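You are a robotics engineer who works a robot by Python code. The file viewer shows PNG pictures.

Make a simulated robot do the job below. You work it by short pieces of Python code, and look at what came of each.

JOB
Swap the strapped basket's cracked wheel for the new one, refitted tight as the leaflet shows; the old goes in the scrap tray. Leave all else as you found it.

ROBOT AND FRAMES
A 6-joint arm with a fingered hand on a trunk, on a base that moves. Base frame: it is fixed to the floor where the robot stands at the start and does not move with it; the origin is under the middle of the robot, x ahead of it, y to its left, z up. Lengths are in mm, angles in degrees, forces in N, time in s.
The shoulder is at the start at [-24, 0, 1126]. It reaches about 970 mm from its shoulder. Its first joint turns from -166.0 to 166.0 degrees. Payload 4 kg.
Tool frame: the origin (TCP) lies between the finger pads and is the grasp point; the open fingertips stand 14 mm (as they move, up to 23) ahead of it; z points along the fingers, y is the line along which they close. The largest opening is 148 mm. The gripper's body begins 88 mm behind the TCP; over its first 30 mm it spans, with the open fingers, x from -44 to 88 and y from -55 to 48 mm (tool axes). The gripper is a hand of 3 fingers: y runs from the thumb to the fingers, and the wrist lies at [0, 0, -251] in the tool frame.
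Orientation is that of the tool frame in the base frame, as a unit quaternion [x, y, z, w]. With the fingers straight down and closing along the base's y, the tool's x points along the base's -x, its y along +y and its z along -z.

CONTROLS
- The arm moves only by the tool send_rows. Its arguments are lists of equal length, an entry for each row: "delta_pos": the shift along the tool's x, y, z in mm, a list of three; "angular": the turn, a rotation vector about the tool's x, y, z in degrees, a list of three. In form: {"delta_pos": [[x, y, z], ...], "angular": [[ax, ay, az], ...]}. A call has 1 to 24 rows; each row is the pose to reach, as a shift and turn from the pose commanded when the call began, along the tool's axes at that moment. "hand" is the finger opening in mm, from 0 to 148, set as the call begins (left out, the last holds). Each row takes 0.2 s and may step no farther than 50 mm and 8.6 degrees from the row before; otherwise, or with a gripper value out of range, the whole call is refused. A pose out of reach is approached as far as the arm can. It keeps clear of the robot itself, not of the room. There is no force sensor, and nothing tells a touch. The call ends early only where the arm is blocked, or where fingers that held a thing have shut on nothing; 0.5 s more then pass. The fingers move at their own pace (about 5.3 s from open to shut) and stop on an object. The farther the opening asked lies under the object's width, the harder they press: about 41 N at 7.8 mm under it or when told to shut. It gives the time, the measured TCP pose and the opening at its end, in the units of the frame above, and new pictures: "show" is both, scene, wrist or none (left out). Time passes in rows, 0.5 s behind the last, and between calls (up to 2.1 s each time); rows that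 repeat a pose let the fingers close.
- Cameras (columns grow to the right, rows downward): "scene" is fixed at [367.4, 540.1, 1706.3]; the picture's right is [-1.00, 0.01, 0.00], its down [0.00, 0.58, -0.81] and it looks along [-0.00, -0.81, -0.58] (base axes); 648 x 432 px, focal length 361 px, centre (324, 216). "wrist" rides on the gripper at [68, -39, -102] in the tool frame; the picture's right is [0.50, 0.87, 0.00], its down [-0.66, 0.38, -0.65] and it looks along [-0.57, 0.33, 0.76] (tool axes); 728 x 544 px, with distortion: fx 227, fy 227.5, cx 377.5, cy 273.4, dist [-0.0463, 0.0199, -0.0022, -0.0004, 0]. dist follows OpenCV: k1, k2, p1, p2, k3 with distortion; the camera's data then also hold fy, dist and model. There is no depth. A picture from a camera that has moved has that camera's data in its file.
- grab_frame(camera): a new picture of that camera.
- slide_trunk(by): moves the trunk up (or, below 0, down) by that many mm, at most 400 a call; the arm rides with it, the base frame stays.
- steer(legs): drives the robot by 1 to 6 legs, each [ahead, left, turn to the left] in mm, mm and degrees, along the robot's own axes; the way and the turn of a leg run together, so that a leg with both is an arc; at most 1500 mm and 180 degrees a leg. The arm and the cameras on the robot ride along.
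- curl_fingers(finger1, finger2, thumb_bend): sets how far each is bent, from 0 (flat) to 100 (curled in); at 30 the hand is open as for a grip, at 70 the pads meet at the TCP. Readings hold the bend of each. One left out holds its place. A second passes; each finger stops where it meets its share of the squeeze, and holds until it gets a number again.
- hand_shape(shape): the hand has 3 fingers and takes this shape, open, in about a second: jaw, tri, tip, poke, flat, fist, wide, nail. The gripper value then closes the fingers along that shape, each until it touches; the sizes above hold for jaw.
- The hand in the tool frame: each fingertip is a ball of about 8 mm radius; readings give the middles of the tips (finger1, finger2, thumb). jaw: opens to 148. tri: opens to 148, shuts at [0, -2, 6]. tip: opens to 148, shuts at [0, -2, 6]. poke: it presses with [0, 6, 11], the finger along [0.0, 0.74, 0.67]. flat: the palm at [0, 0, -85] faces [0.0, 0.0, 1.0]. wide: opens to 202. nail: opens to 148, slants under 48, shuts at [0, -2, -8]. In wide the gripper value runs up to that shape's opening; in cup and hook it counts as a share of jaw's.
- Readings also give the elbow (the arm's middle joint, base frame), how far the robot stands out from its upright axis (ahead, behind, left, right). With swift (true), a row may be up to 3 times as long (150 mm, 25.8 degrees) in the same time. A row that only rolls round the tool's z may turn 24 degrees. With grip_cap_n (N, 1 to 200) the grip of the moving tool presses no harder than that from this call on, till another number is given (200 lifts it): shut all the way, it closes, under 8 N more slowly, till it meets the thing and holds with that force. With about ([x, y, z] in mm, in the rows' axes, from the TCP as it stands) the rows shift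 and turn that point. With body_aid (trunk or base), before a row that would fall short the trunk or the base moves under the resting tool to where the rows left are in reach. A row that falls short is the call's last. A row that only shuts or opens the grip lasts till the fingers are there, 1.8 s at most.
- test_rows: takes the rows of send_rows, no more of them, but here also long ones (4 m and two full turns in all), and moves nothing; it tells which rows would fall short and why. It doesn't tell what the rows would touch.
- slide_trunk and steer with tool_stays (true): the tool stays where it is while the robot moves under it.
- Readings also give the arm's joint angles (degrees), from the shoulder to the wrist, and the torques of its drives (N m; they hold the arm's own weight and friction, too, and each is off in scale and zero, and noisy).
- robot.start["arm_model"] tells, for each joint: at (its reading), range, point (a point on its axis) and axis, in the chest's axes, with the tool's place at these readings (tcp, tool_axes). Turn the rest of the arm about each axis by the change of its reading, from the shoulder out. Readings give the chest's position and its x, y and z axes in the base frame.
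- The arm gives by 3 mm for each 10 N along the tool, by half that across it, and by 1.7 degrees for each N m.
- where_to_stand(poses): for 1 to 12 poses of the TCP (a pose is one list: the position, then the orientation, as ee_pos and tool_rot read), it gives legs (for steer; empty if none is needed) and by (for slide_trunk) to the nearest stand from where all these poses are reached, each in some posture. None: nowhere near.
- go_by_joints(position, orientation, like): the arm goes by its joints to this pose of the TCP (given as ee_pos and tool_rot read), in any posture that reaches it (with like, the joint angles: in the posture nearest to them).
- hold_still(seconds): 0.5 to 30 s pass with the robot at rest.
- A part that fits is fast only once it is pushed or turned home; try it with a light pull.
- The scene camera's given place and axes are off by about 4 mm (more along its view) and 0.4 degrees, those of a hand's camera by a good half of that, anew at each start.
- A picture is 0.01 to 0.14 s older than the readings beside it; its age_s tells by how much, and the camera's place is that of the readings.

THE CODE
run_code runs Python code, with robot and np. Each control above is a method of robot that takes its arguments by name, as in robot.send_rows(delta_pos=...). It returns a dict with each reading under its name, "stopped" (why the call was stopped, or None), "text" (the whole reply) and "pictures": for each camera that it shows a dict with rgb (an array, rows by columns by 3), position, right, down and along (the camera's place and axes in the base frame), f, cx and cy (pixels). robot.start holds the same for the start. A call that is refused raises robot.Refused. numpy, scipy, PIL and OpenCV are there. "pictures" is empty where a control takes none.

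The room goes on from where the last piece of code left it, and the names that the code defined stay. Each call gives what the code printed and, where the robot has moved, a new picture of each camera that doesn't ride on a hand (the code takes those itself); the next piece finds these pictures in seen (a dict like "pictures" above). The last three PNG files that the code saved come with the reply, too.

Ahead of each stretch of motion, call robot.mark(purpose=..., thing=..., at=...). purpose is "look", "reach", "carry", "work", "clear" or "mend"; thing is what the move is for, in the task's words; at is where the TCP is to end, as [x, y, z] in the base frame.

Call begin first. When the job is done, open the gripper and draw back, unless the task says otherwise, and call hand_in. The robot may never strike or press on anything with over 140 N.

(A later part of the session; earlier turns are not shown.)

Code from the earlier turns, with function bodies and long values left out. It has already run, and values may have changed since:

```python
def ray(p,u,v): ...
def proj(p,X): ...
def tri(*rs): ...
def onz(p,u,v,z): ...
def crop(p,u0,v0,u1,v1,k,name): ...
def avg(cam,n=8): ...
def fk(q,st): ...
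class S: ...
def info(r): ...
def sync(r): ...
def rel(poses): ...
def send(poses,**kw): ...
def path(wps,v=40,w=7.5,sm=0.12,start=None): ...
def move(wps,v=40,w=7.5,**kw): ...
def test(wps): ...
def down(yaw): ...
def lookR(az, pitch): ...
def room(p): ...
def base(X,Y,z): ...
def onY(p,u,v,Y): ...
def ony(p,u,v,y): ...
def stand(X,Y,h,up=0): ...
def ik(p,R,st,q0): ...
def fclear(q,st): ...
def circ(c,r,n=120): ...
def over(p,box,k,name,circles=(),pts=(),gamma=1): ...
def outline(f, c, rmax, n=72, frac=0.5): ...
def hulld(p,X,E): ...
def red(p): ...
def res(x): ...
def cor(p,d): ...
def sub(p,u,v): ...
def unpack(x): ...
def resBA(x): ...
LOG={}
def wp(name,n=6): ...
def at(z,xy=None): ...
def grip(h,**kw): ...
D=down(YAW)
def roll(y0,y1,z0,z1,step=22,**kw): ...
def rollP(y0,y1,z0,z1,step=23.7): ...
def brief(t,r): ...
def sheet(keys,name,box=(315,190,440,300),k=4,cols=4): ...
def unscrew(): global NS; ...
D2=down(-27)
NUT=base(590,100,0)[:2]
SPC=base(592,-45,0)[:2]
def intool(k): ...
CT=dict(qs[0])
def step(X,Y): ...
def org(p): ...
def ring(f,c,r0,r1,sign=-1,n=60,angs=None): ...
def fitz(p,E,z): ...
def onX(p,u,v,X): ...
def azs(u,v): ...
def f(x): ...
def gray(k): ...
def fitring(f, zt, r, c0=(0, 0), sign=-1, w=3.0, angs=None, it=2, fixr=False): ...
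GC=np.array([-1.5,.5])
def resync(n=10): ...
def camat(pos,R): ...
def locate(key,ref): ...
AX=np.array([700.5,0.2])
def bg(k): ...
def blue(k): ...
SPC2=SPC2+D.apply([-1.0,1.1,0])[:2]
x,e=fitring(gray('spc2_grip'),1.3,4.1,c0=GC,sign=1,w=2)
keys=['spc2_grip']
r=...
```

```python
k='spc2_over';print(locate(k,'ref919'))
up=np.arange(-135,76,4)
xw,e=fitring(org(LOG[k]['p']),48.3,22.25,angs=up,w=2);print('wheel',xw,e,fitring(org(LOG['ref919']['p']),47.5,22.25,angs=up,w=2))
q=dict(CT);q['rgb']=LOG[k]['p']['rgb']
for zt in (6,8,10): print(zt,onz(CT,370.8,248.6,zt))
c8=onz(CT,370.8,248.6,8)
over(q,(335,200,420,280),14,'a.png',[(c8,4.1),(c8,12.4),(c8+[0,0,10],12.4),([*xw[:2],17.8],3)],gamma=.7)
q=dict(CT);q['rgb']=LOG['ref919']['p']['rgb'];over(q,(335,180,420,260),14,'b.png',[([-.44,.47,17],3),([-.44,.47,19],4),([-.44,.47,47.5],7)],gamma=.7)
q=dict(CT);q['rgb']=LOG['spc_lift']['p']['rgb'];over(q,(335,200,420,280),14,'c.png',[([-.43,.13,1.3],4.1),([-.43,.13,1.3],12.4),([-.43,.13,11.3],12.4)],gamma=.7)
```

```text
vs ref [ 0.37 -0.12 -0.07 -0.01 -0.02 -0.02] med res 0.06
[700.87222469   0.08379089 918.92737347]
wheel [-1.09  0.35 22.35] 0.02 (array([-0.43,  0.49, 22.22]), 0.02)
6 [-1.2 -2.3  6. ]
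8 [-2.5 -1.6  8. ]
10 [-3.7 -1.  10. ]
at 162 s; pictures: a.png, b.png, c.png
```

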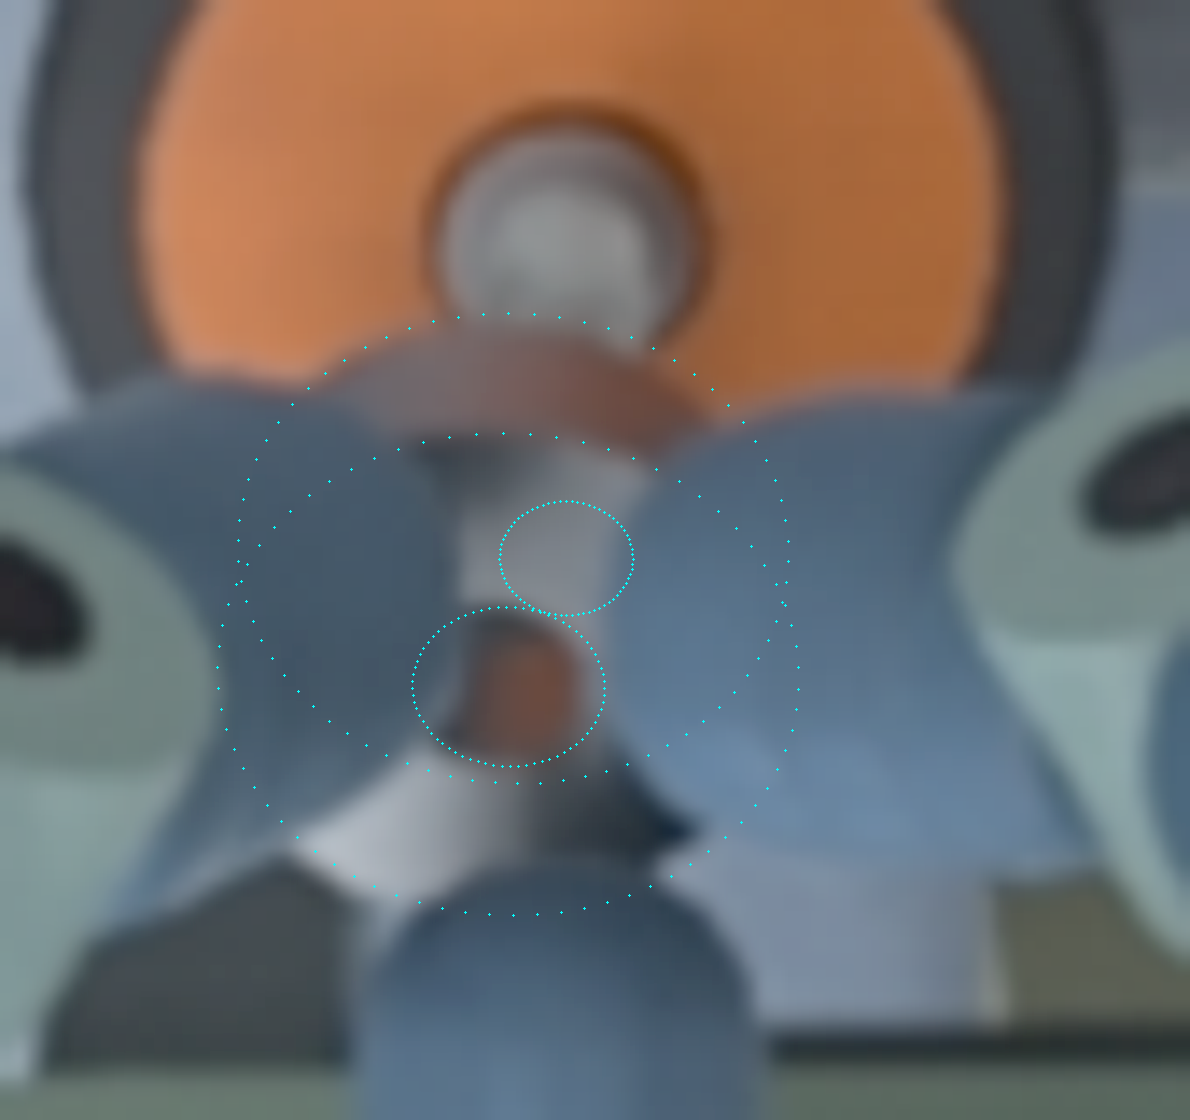

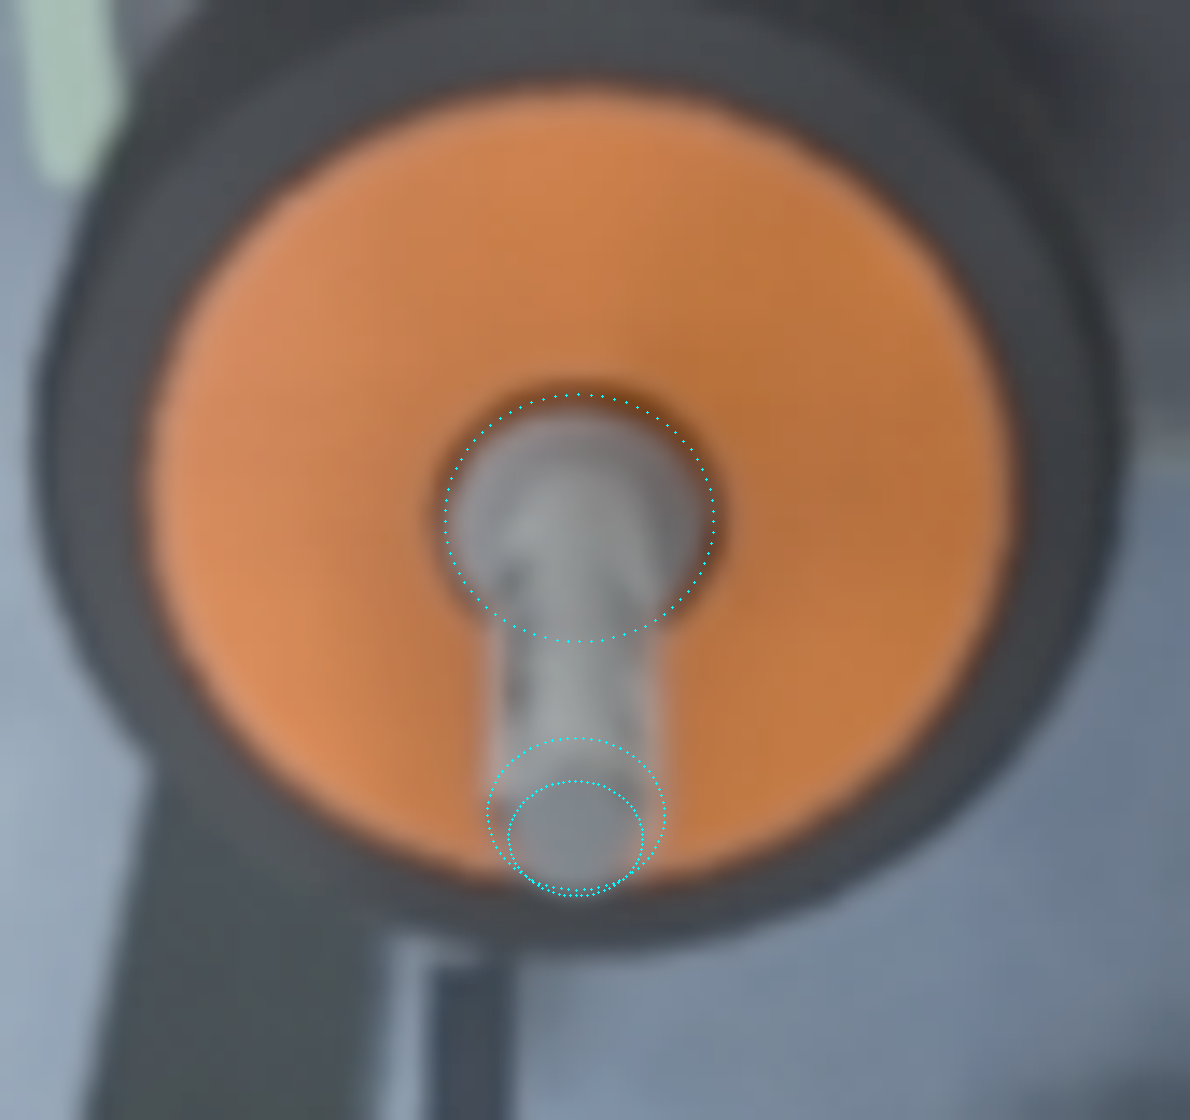

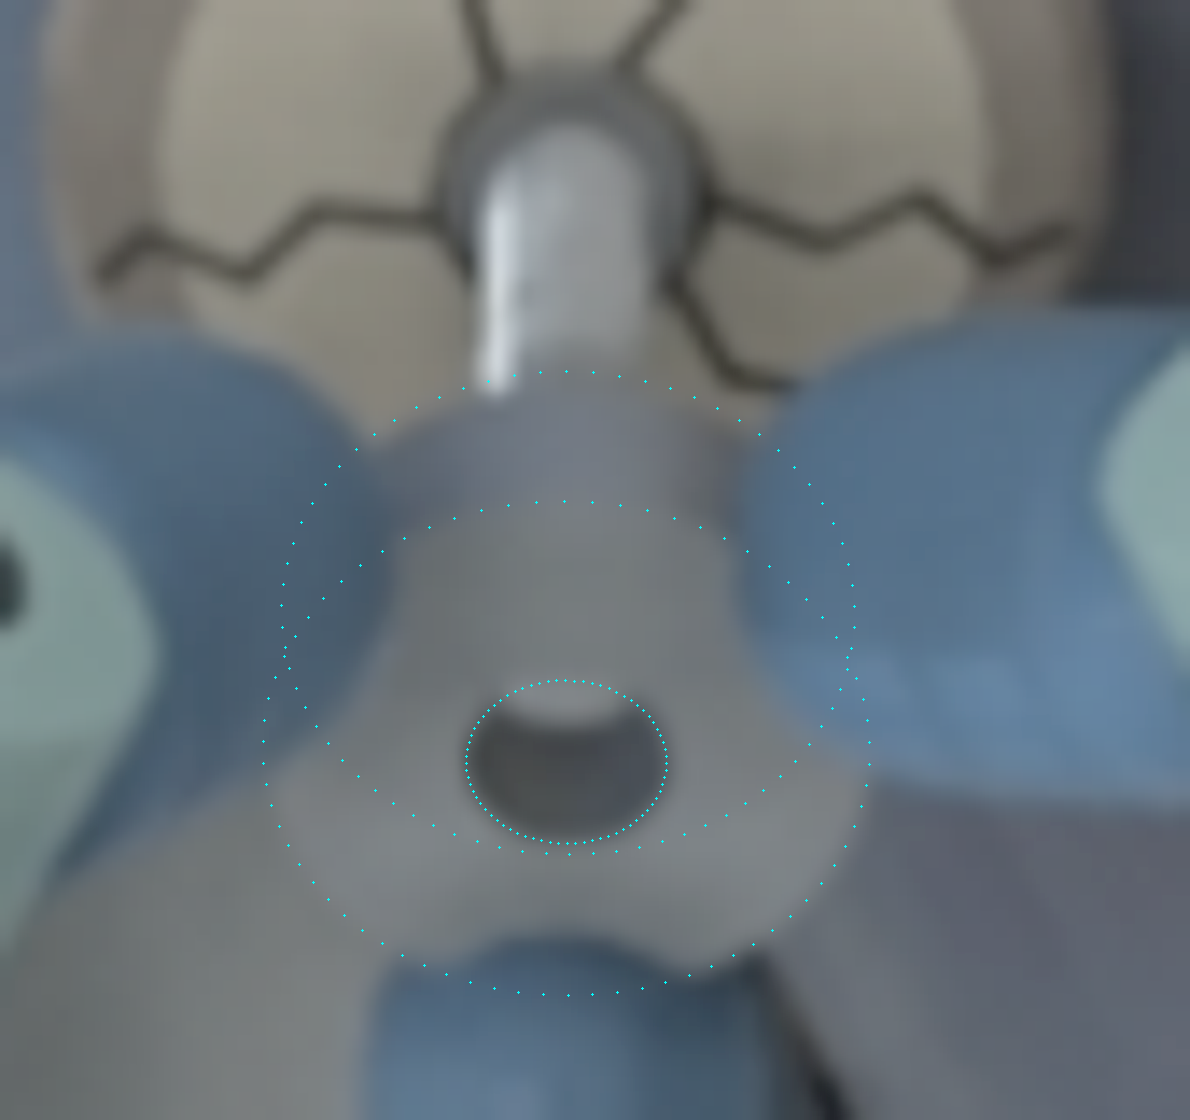

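```python
SP=AX+D.apply([1.35,2.2,0])[:2]
robot.mark(purpose='mend',thing='spacer',at=at(912,SP).round(1).tolist())
r=send([(at(921),D),(at(921.5,SP),D),(at(920.5,SP),D)]);brief('shift',r);wp('spc2_shift');k='spc2_shift'
print(locate(k,'ref919'),SP)
xw,e=fitring(org(LOG[k]['p']),49,22.25,angs=up,c0=(-2,-2),w=2.5);print('wheel',xw,e)
q=dict(CT);q['rgb']=LOG[k]['p']['rgb'];c8=np.array([-2.15,-2.0,7.3])
over(q,(335,200,420,280),14,'a.png',[(c8,4.1),(c8,12.4),(c8+[0,0,10],12.4),([*xw[:2],18.5],3)],gamma=.7)
```

```text
shift None [702.1, -1.7, 921.9] 18.3 66.0 [-0.72, -22.06, 0.05, -6.44, 0.06, -0.14, 0.05] [[8.7, 4.9, 3.4], [-12.8, 7.5, 3.9], [-0.1, -14.1, 3.8]]
vs ref [ 2.04 -1.25  0.77  0.2  -0.42  0.05] med res 0.09
[702.53950292  -1.05160567 919.77483254] [702.83041114  -0.90981255]
wheel [-1.97 -1.89 22.12] 0.02
at 162 s; pictures: scene, a.png
```

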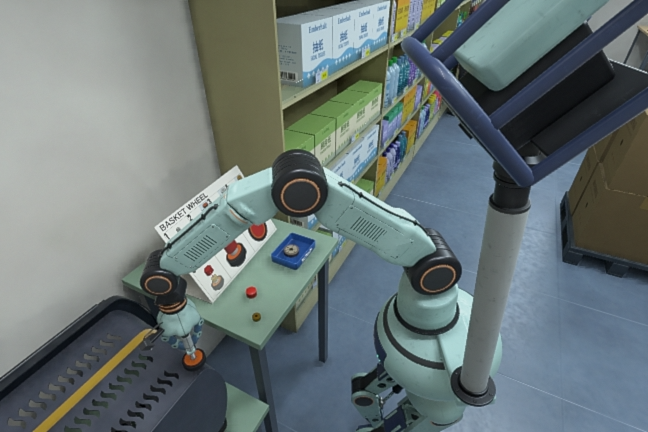

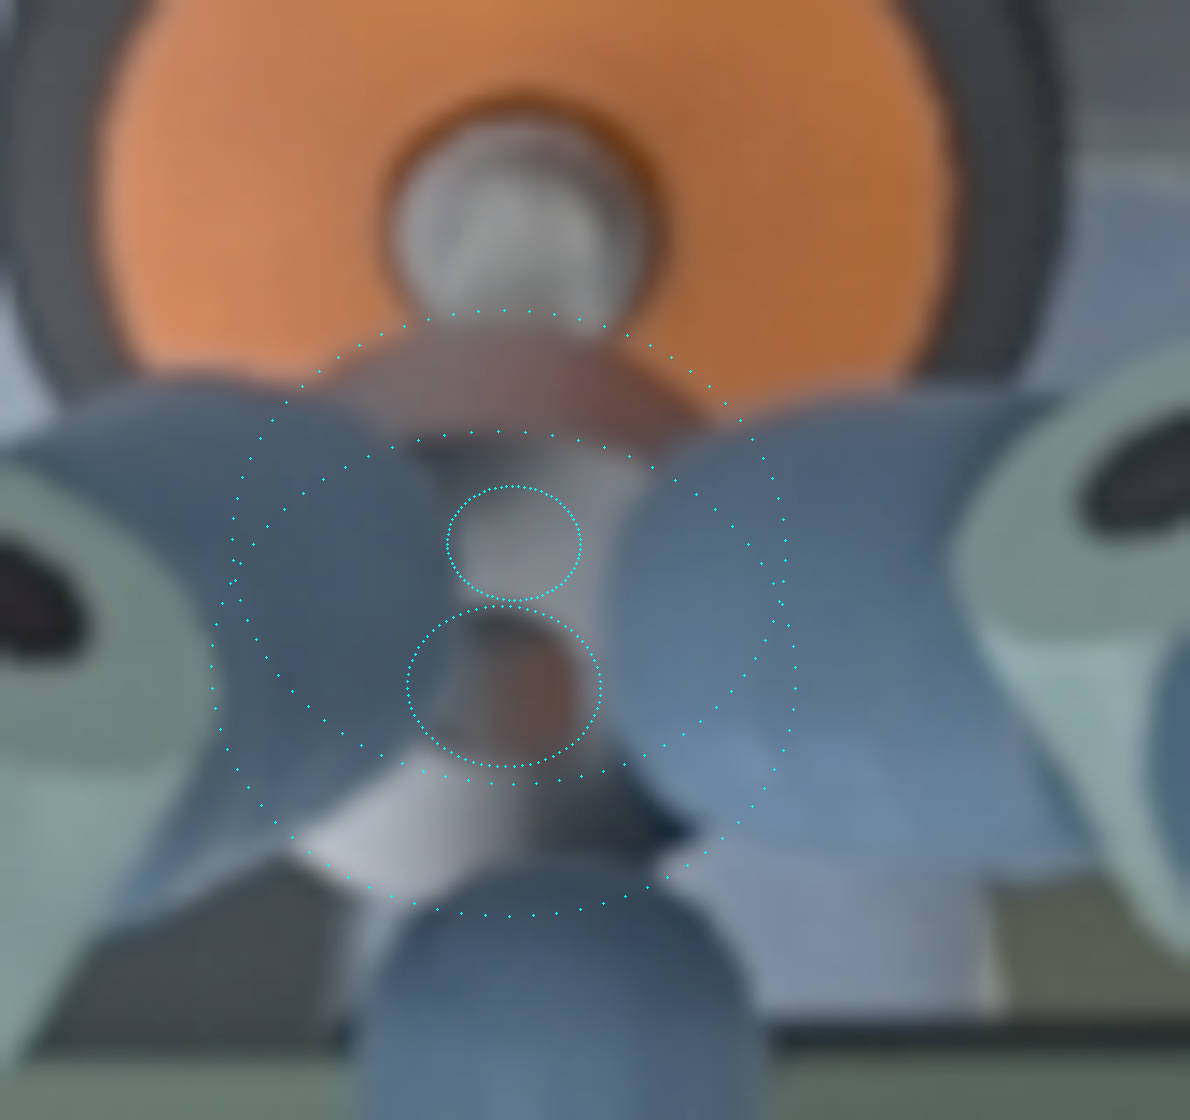

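```python
SP=SP+D.apply([.2,.2,0])[:2]
robot.mark(purpose='carry',thing='spacer',at=at(910,SP).round(1).tolist())
r=send([(at(z,SP),D) for z in (919.3,918,917,916)]);brief('in',r);wp('spc2_in');keys=['spc2_in'];print(locate('spc2_in','ref919'))
if r['joint torques'][1]<-21:
    r=send([(at(z,SP),D) for z in (914,912,910)]);brief('in2',r);wp('spc2_in2');keys.append('spc2_in2')
sheet(keys,'a.png',box=(325,180,425,290),k=8)
```

```text
in None [703.7, -1.0, 915.8] 18.2 66.0 [-0.95, -22.31, 0.09, -6.38, 0.09, -0.11, 0.04] [[8.7, 4.9, 3.4], [-12.8, 7.5, 3.9], [-0.1, -14.1, 3.8]]
vs ref [ 3.18 -0.89 -3.18  0.01 -0.09  0.04] med res 0.08
[703.67958652  -0.69423675 915.82273588]
in2 None [703.9, -1.3, 911.0] 18.2 66.1 [-0.75, -21.82, 0.04, -5.65, 0.09, -0.15, 0.03] [[8.7, 4.9, 3.4], [-12.8, 7.5, 3.9], [-0.1, -14.1, 3.8]]
at 164 s; pictures: scene, a.png
```

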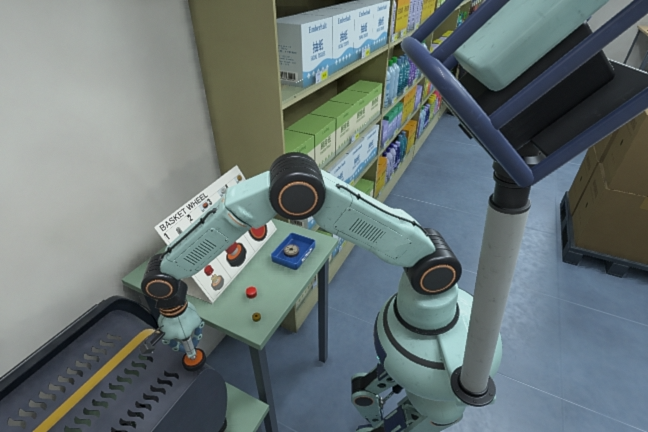

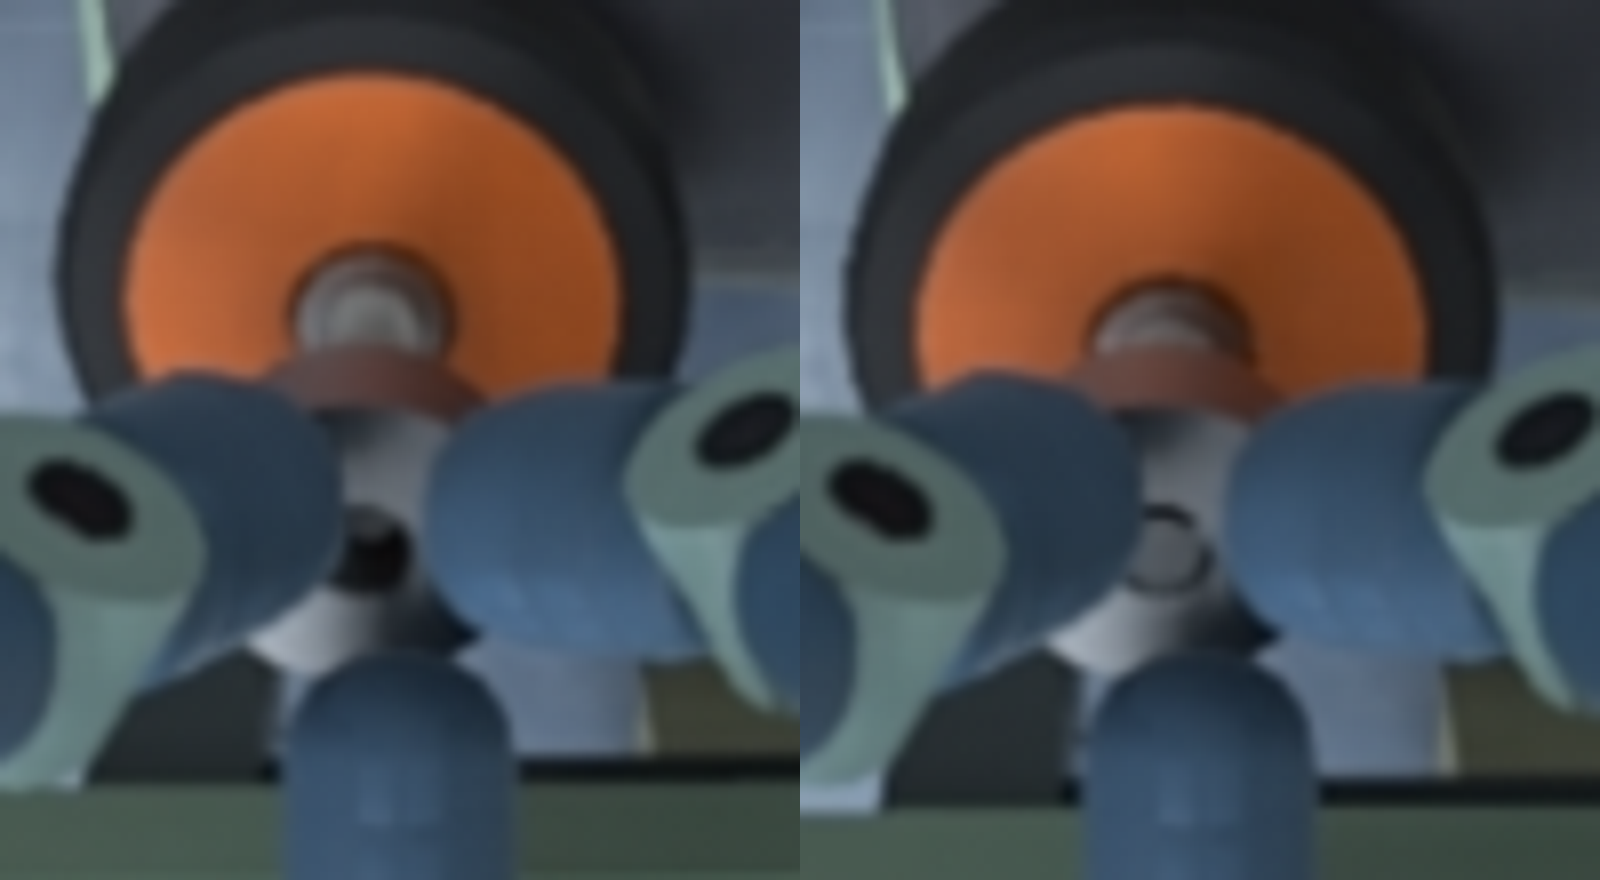

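```python
robot.mark(purpose='carry',thing='spacer',at=at(889,SP).round(1).tolist())
r=send([(at(z,SP),D) for z in (907,903,898,894,891,889)]);brief('down',r);wp('spc2_down')
robot.mark(purpose='clear',thing='spacer',at=at(919).tolist())
r=grip(37,grip_cap_n=30);brief('rel',r);wp('spc2_rel')
sheet(['spc2_down','spc2_rel'],'a.png',box=(315,180,435,300),k=7)
print(fitring(blue('spc2_rel'),7,12.3,c0=(-2,-2),w=2.5))
```

```text
down None [704.0, -0.6, 889.8] 18.3 66.1 [-0.65, -20.15, 0.1, -5.35, 0.13, -0.21, -0.02] [[8.7, 4.9, 3.4], [-12.8, 7.5, 3.9], [-0.1, -14.1, 3.8]]
rel None [702.2, -0.1, 889.5] 36.4 66.1 [-0.81, -22.97, -0.06, -5.99, 0.11, -0.1, 0.04] [[23.3, 12.7, 5.8], [-23.8, 14.7, 5.3], [-0.1, -26.8, 6.0]]
(array([-3.27, -2.04, 12.68]), 0.03)
at 167 s; pictures: scene, a.png
```

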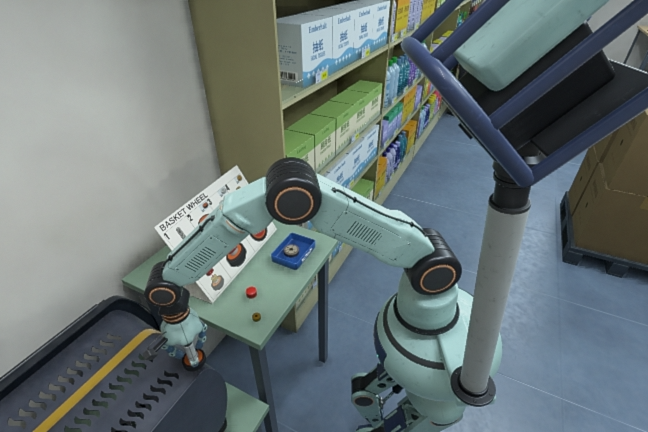

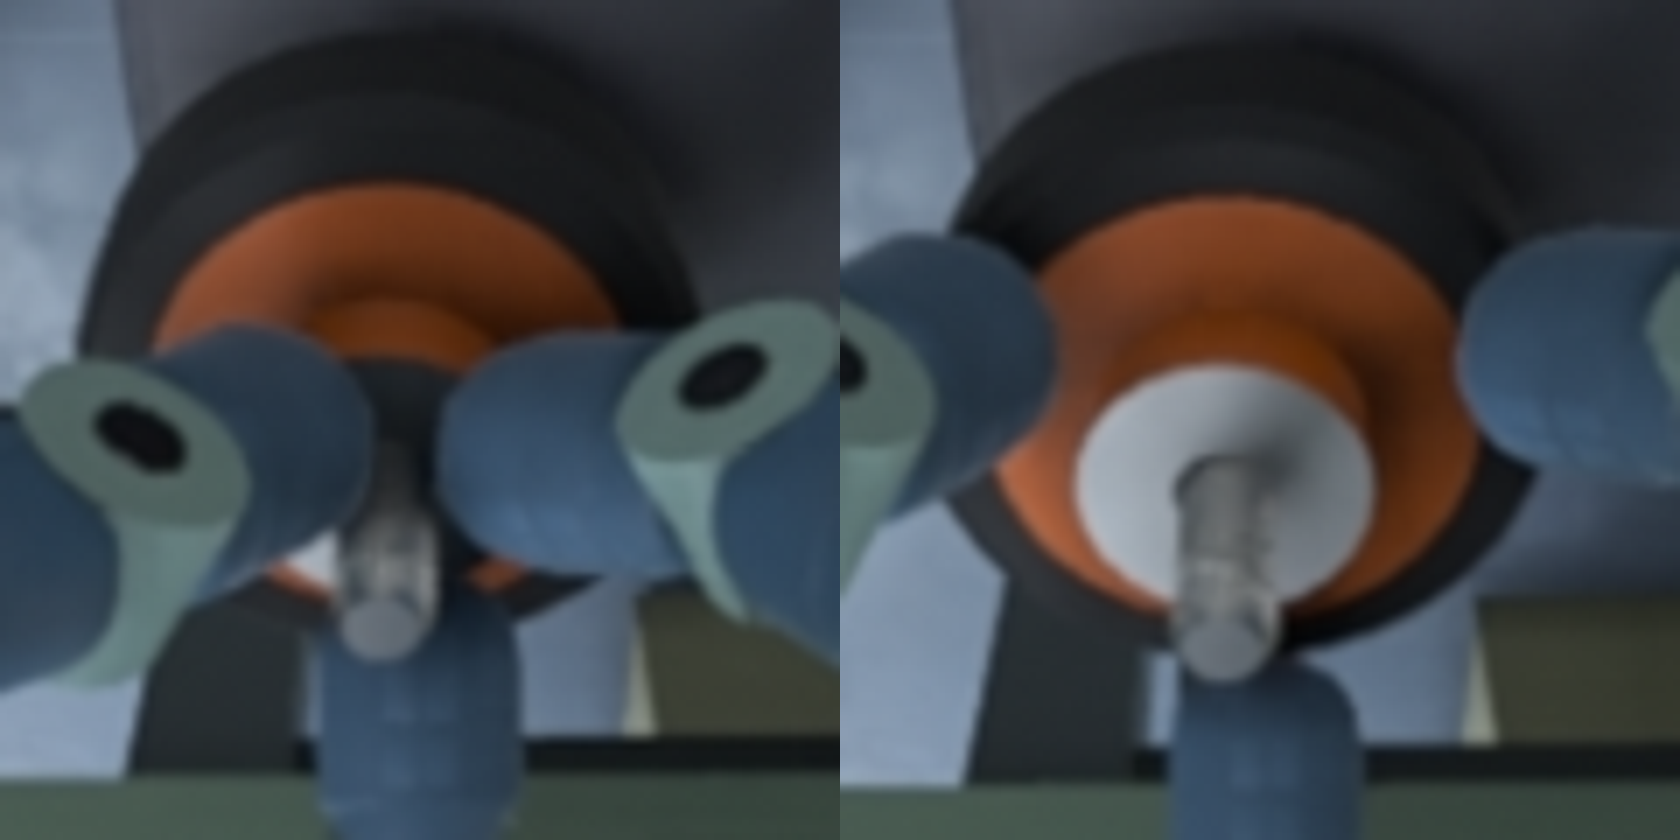

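```python
r=send([(at(z,xy),D) for z,xy in ((894,SP),(905,SP),(919,AX),(934,AX))]);brief('up',r);wp('spc2_left')
for k,z in (('spc2_rel',889),('spc2_left',933.5)):
    print(k,fitring(org(LOG[k]['p']),z-871.5,22.25,c0=(-1.5,-.5),w=2.5),fitring(blue(k),z-882,12.4,c0=(-1.5,-.5),w=2.5))
print('old',fitring(gray('spc_above'),63.5,22.25,c0=(-2,0)),fitring(blue('spc_above'),53,12.4,c0=(-2,0)))
print('old',fitring(gray('spc_open'),13.8,22.25,c0=(-1,0),w=2),fitring(blue('spc_open'),3.3,12.4,c0=(-1,0),w=2))
D6=down(-42);NUT2=NUT+[1.2,-.3]
robot.mark(purpose='reach',thing='brass nut',at=at(815,NUT2).round().tolist())
r=move([(at(935,AX*.75+NUT2*.25),down(-125)),(at(860,NUT2),down(-52)),(at(838,NUT2),D6)],v=38,w=8.4);brief('above',r);p=wp('nut2_above')
sheet(['spc2_left','nut2_above'],'a.png',box=(300,150,450,300),k=6)
over(p,(500,300,728,510),6,'b.png',[(at(902),3),(at(882),12.4),(at(871.5),12.4)])
```

```text
up None [700.4, 1.4, 934.1] 35.7 66.2 [-0.26, -22.4, 0.24, -6.14, 0.09, -0.02, 0.01] [[23.3, 12.7, 5.8], [-23.8, 14.7, 5.3], [0.4, -26.0, 5.6]]
spc2_rel (array([-3.39, -1.49, 22.38]), 0.07) (array([-3.26, -2.04, 12.68]), 0.04)
spc2_left (array([-1.69,  0.33, 22.23]), 0.04) (array([-1.61, -0.12, 12.62]), 0.05)
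old (array([-2.82,  0.55, 22.19]), 0.06) (array([-2.5 ,  0.46, 12.59]), 0.06)
old (array([-1.57, -0.37, 22.06]), 0.11) (array([-1.22, -0.59, 12.55]), 0.07)
above None [570.9, -180.2, 837.2] 35.7 -63.9 [-0.44, -19.47, 0.19, -4.26, 0.0, 0.02, 0.05] [[23.3, 12.7, 5.8], [-23.8, 14.7, 5.3], [0.4, -26.0, 5.6]]
at 171 s; pictures: scene, a.png, b.png
```

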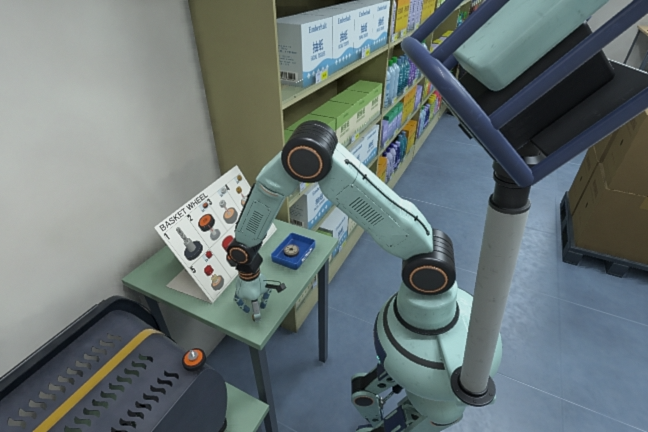

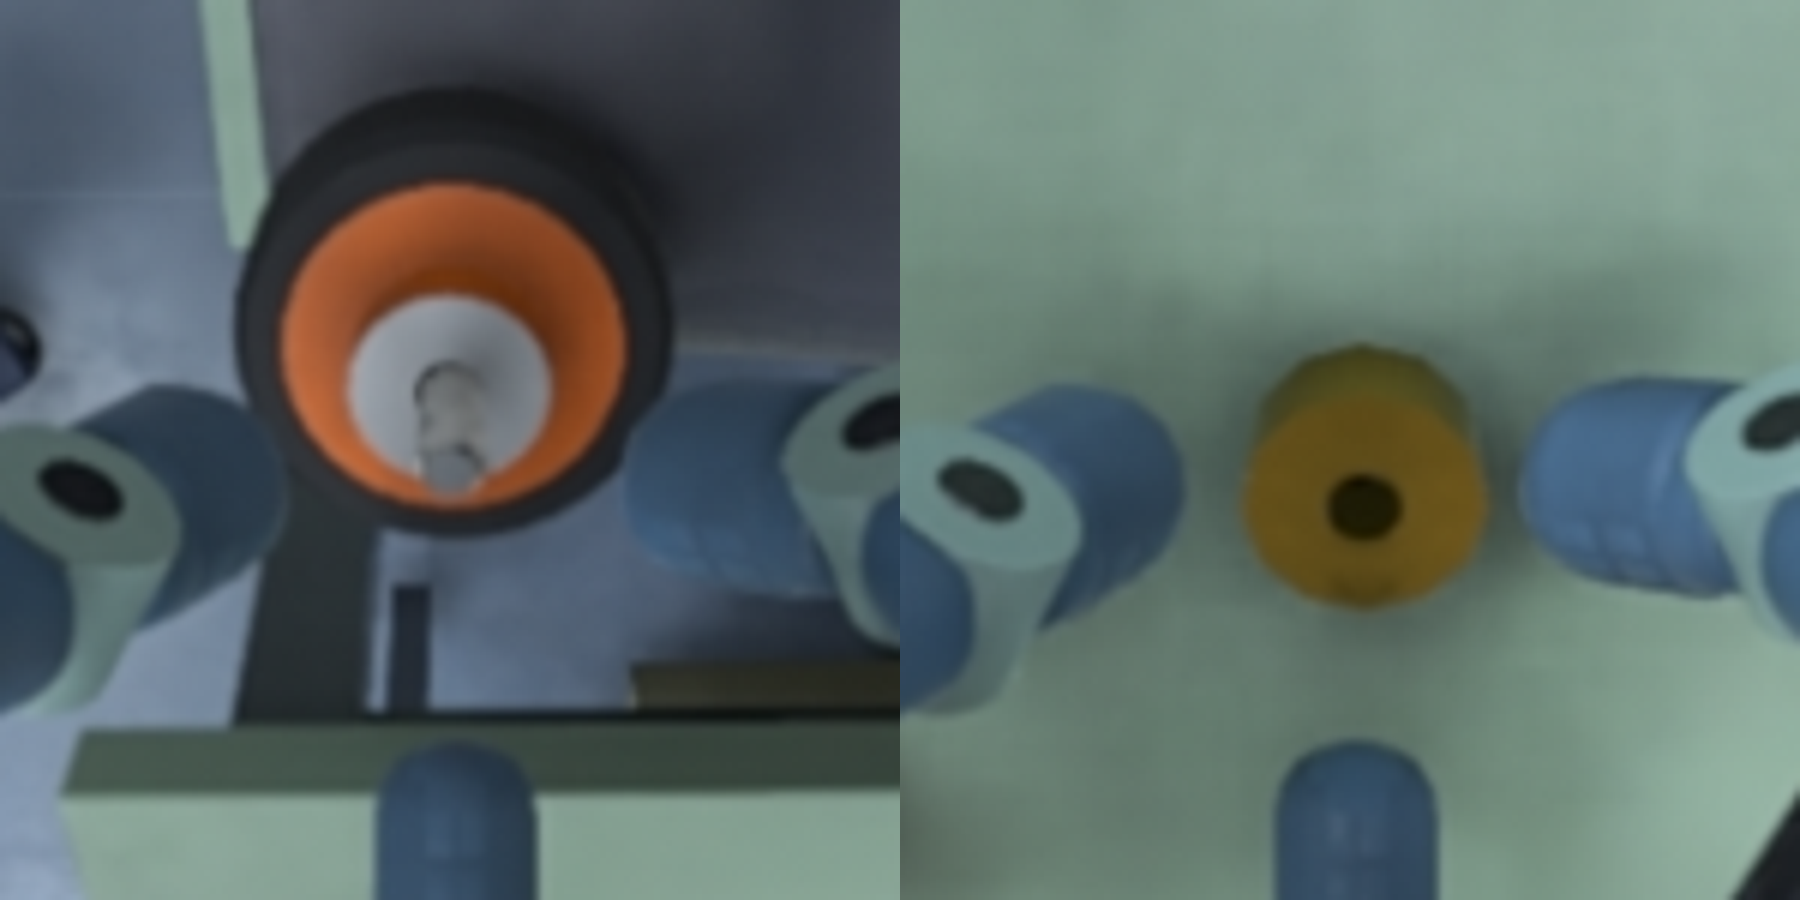

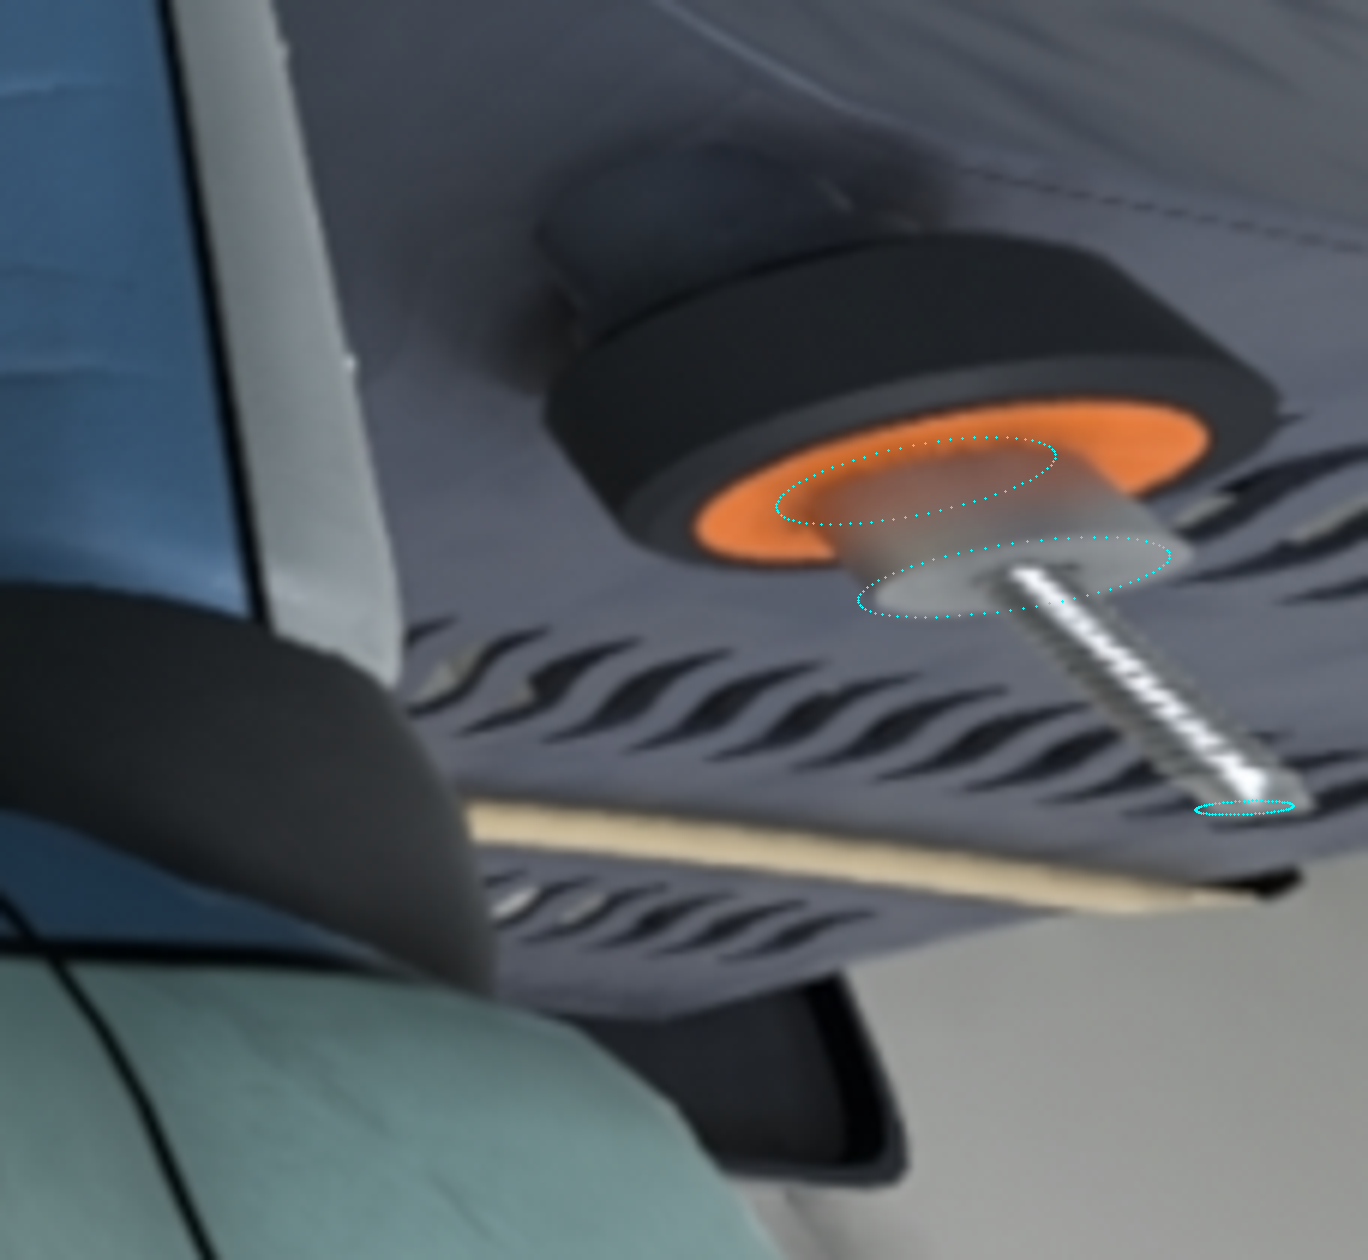

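```python
def rr_(k): return LOG[k]['p']['rgb'][...,0].astype(float)
for k,zt in (('nut_lift',-1.7),('nut_set',-1.7),('nut_rel',1),('nut_left',35.5),('nut2_above',23.5)):
    x,e=fitring(rr_(k),zt,4.1,c0=(0,.5),sign=1,w=2.5,it=3);print(k,x,e,fitring(-blue(k),zt,13.1,c0=x[:2],w=1.5,angs=np.arange(60,241,5)))
NUT2=NUT2+D6.apply([*(x[:2]-[-.4,.1]),0])[:2]*.8
r=send([(at(z,NUT2),down(y)) for z,y in ((834,-36),(827,-29),(821,-27),(817.5,-27),(815.7,-27))]);brief('down',r);wp('nut2_open')
k='nut2_open';x,e=fitring(rr_(k),1,4.1,c0=(0,.5),sign=1,w=2.5,it=3);print(k,x,e,fitring(-blue(k),1,13.1,c0=x[:2],w=1.5,angs=np.arange(60,241,5)))
sheet(['nut_rel','nut2_open'],'a.png',box=(300,170,450,320),k=6)
```

```text
nut_lift [-0.82  0.42  4.09] 0.02 (array([-0.47,  0.44, 12.99]), 0.18)
nut_set [-0.78  0.17  4.14] 0.02 (array([-0.43,  0.43, 12.85]), 0.12)
nut_rel [-0.69  0.18  4.11] 0.02 (array([-0.93,  0.84, 12.7 ]), 0.15)
nut_left [-0.12 -0.58  4.13] 0.06 (array([-0.01, -0.53, 13.06]), 0.09)
nut2_above [-0.2   1.24  4.04] 0.05 (array([-0.44,  1.25, 12.89]), 0.06)
down None [572.0, -178.0, 817.2] 35.7 -78.7 [-0.2, -19.1, 0.24, -4.04, 0.12, -0.13, 0.07] [[23.3, 12.7, 5.8], [-23.8, 14.7, 5.3], [0.4, -26.0, 5.6]]
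nut2_open [ 0.95 -1.12  4.07] 0.02 (array([ 1.97, -1.36, 12.99]), 0.23)
at 173 s; pictures: scene, a.png
```

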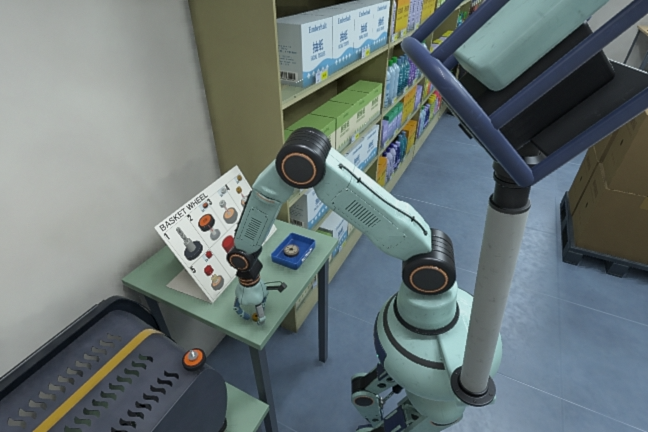

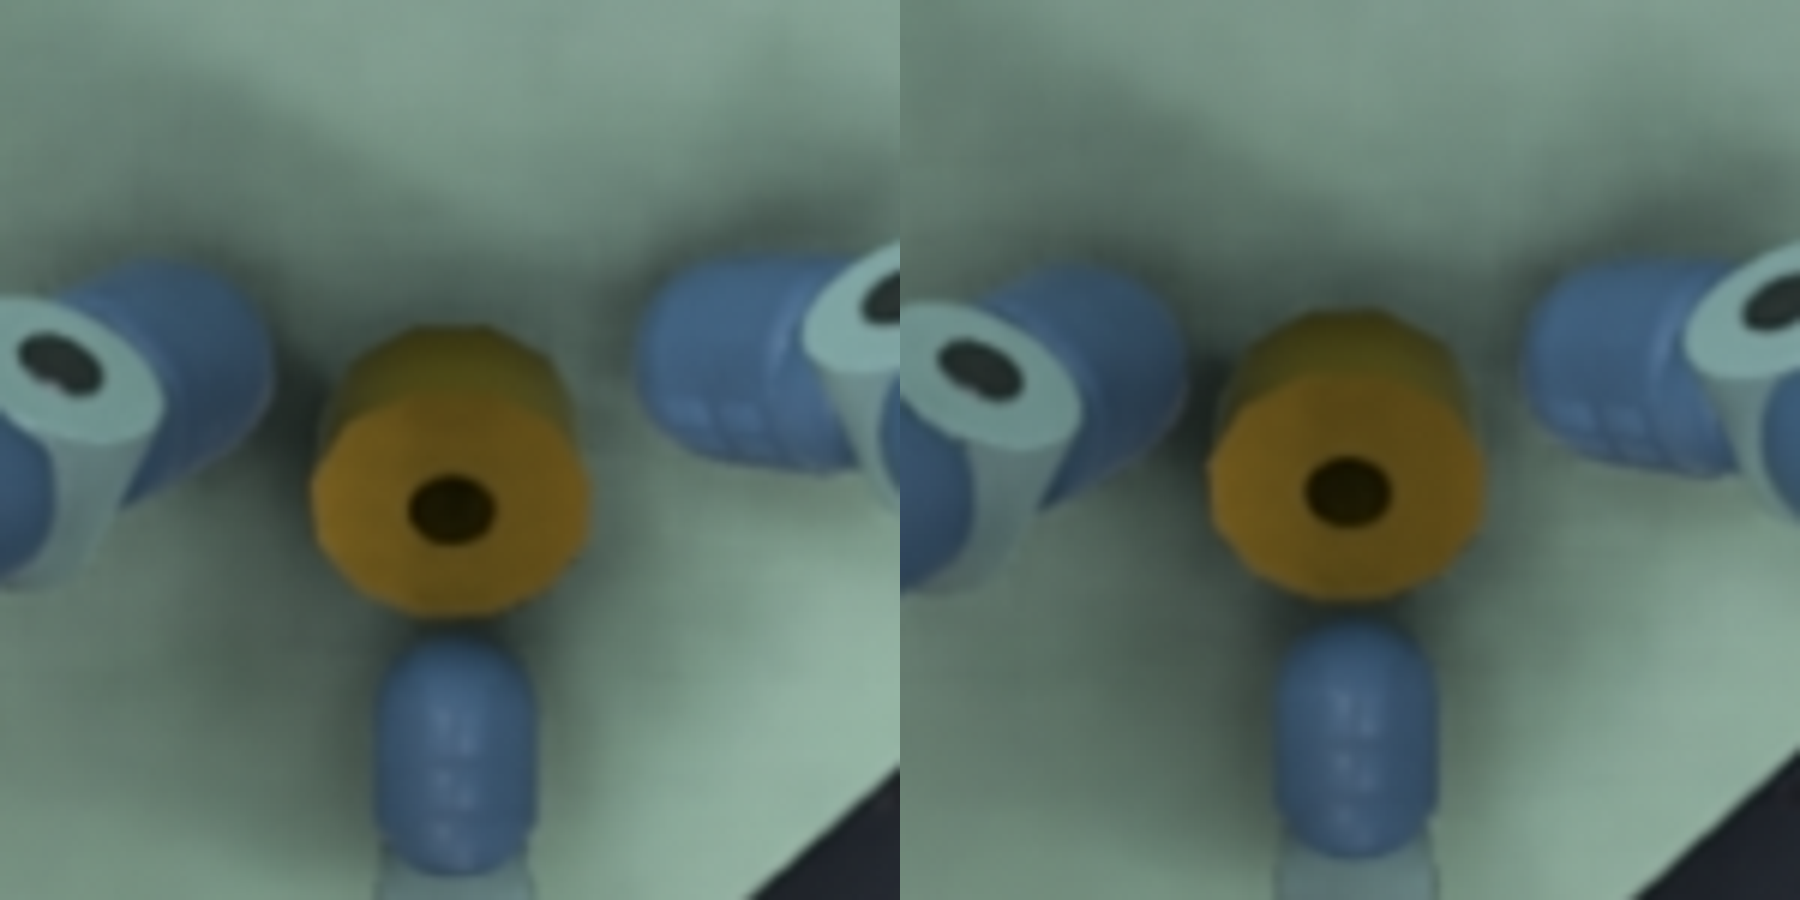

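```python
NUT2=NUT2+D2.apply([.5,-.6,0])[:2]
r=send([(at(814.3,NUT2),D2)]);brief('low',r);wp('nut2_low')
k='nut2_low';print(fitring(rr_(k),1,4.1,c0=(0,.5),sign=1,w=2.5,it=3))
r=grip(16,grip_cap_n=22);brief('grip',r);wp('nut2_grip')
k='nut2_grip';print(fitring(rr_(k),-.5,4.1,c0=(0,.5),sign=1,w=2.5,it=3))
sheet(['nut_set','nut2_grip'],'a.png',box=(300,170,450,320),k=6)
```

```text
low None [571.2, -178.8, 815.2] 35.6 -78.8 [0.38, -18.85, 0.17, -2.94, 0.11, 0.08, 0.0] [[23.3, 12.7, 5.8], [-23.8, 14.7, 5.3], [0.4, -26.0, 5.6]]
(array([ 0.39, -0.86,  4.1 ]), 0.02)
grip None [571.2, -177.7, 815.5] 23.9 -78.8 [0.15, -19.33, 0.09, -3.74, 0.07, -0.06, 0.05] [[15.5, 7.8, 5.0], [-16.7, 9.6, 4.7], [0.3, -17.9, 5.1]]
(array([-1.48, -0.15,  4.1 ]), 0.02)
at 174 s; pictures: scene, a.png
```

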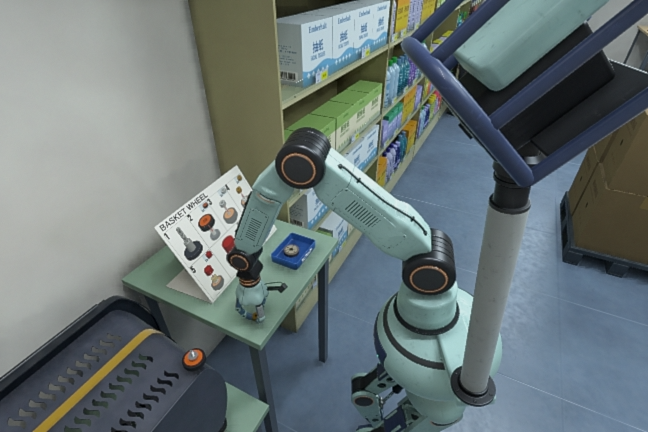

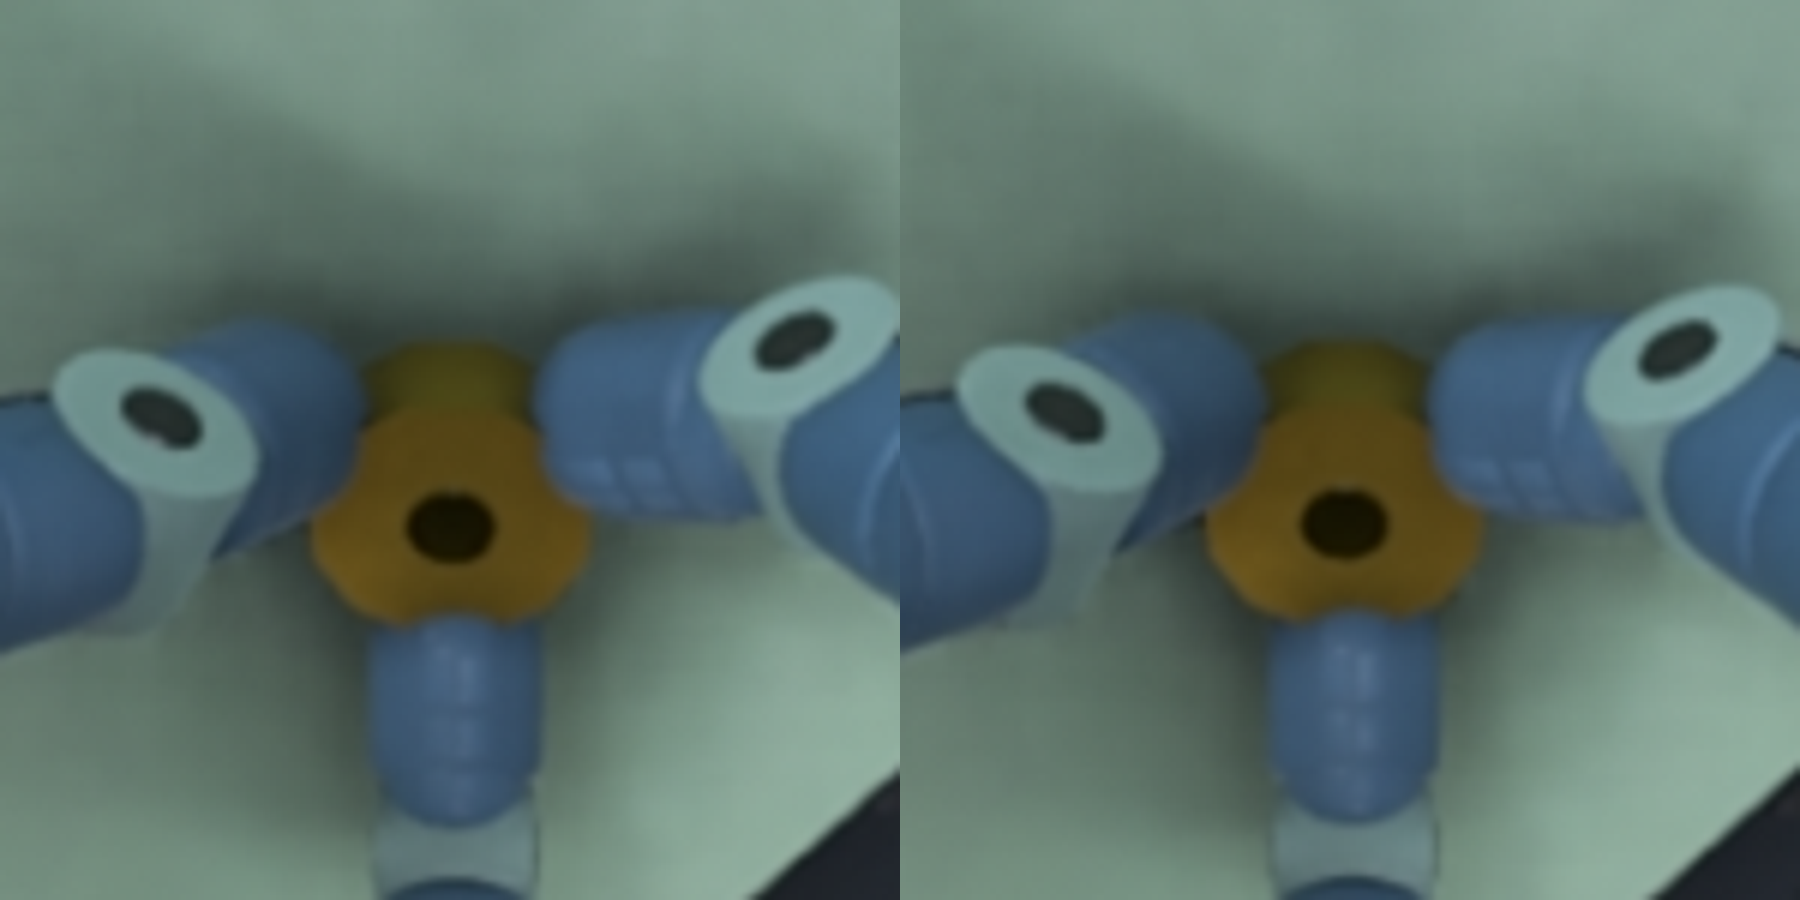

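```python
D7=down(85)
robot.mark(purpose='carry',thing='brass nut',at=at(898).tolist())
P=[(at(z,NUT2),down(y)) for z,y in ((819,-27),(828,-23))]
P+=path([(at(870,NUT2),down(0)),(at(938,AX*.8+NUT2*.2),down(62)),(at(934),down(82))],v=36,w=8.4,start=P[-1])+[(at(z),D7) for z in (926,920,917,917)]
r=send(P);brief('over',r);wp('nut2_over');k='nut2_over'
xn,e=fitring(rr_(k),-1,4.1,c0=(-1,0),sign=1,w=2,it=3);print('nut',xn,e)
xw,e=fitring(org(LOG[k]['p']),45.5,22.25,angs=up,c0=(-1,0),w=3);print('wheel',xw,e)
xs,e=fitring(blue(k),35,12.6,angs=np.arange(-110,51,4),c0=xw[:2],w=1.5);print('spacer',xs,e)
sheet(['nut_lift','nut2_over'],'a.png',box=(300,150,450,300),k=6)
```

```text
over None [701.1, 1.3, 916.9] 23.9 -166.2 [-0.54, -22.9, 0.15, -6.03, 0.11, -0.19, 0.06] [[15.5, 7.8, 5.0], [-16.7, 9.6, 4.7], [0.3, -17.9, 5.1]]
nut [-1.13 -0.3   4.05] 0.05
wheel [ 0.2   0.6  22.19] 0.02
spacer [ 0.54  0.85 12.48] 0.06
at 178 s; pictures: scene, a.png
```

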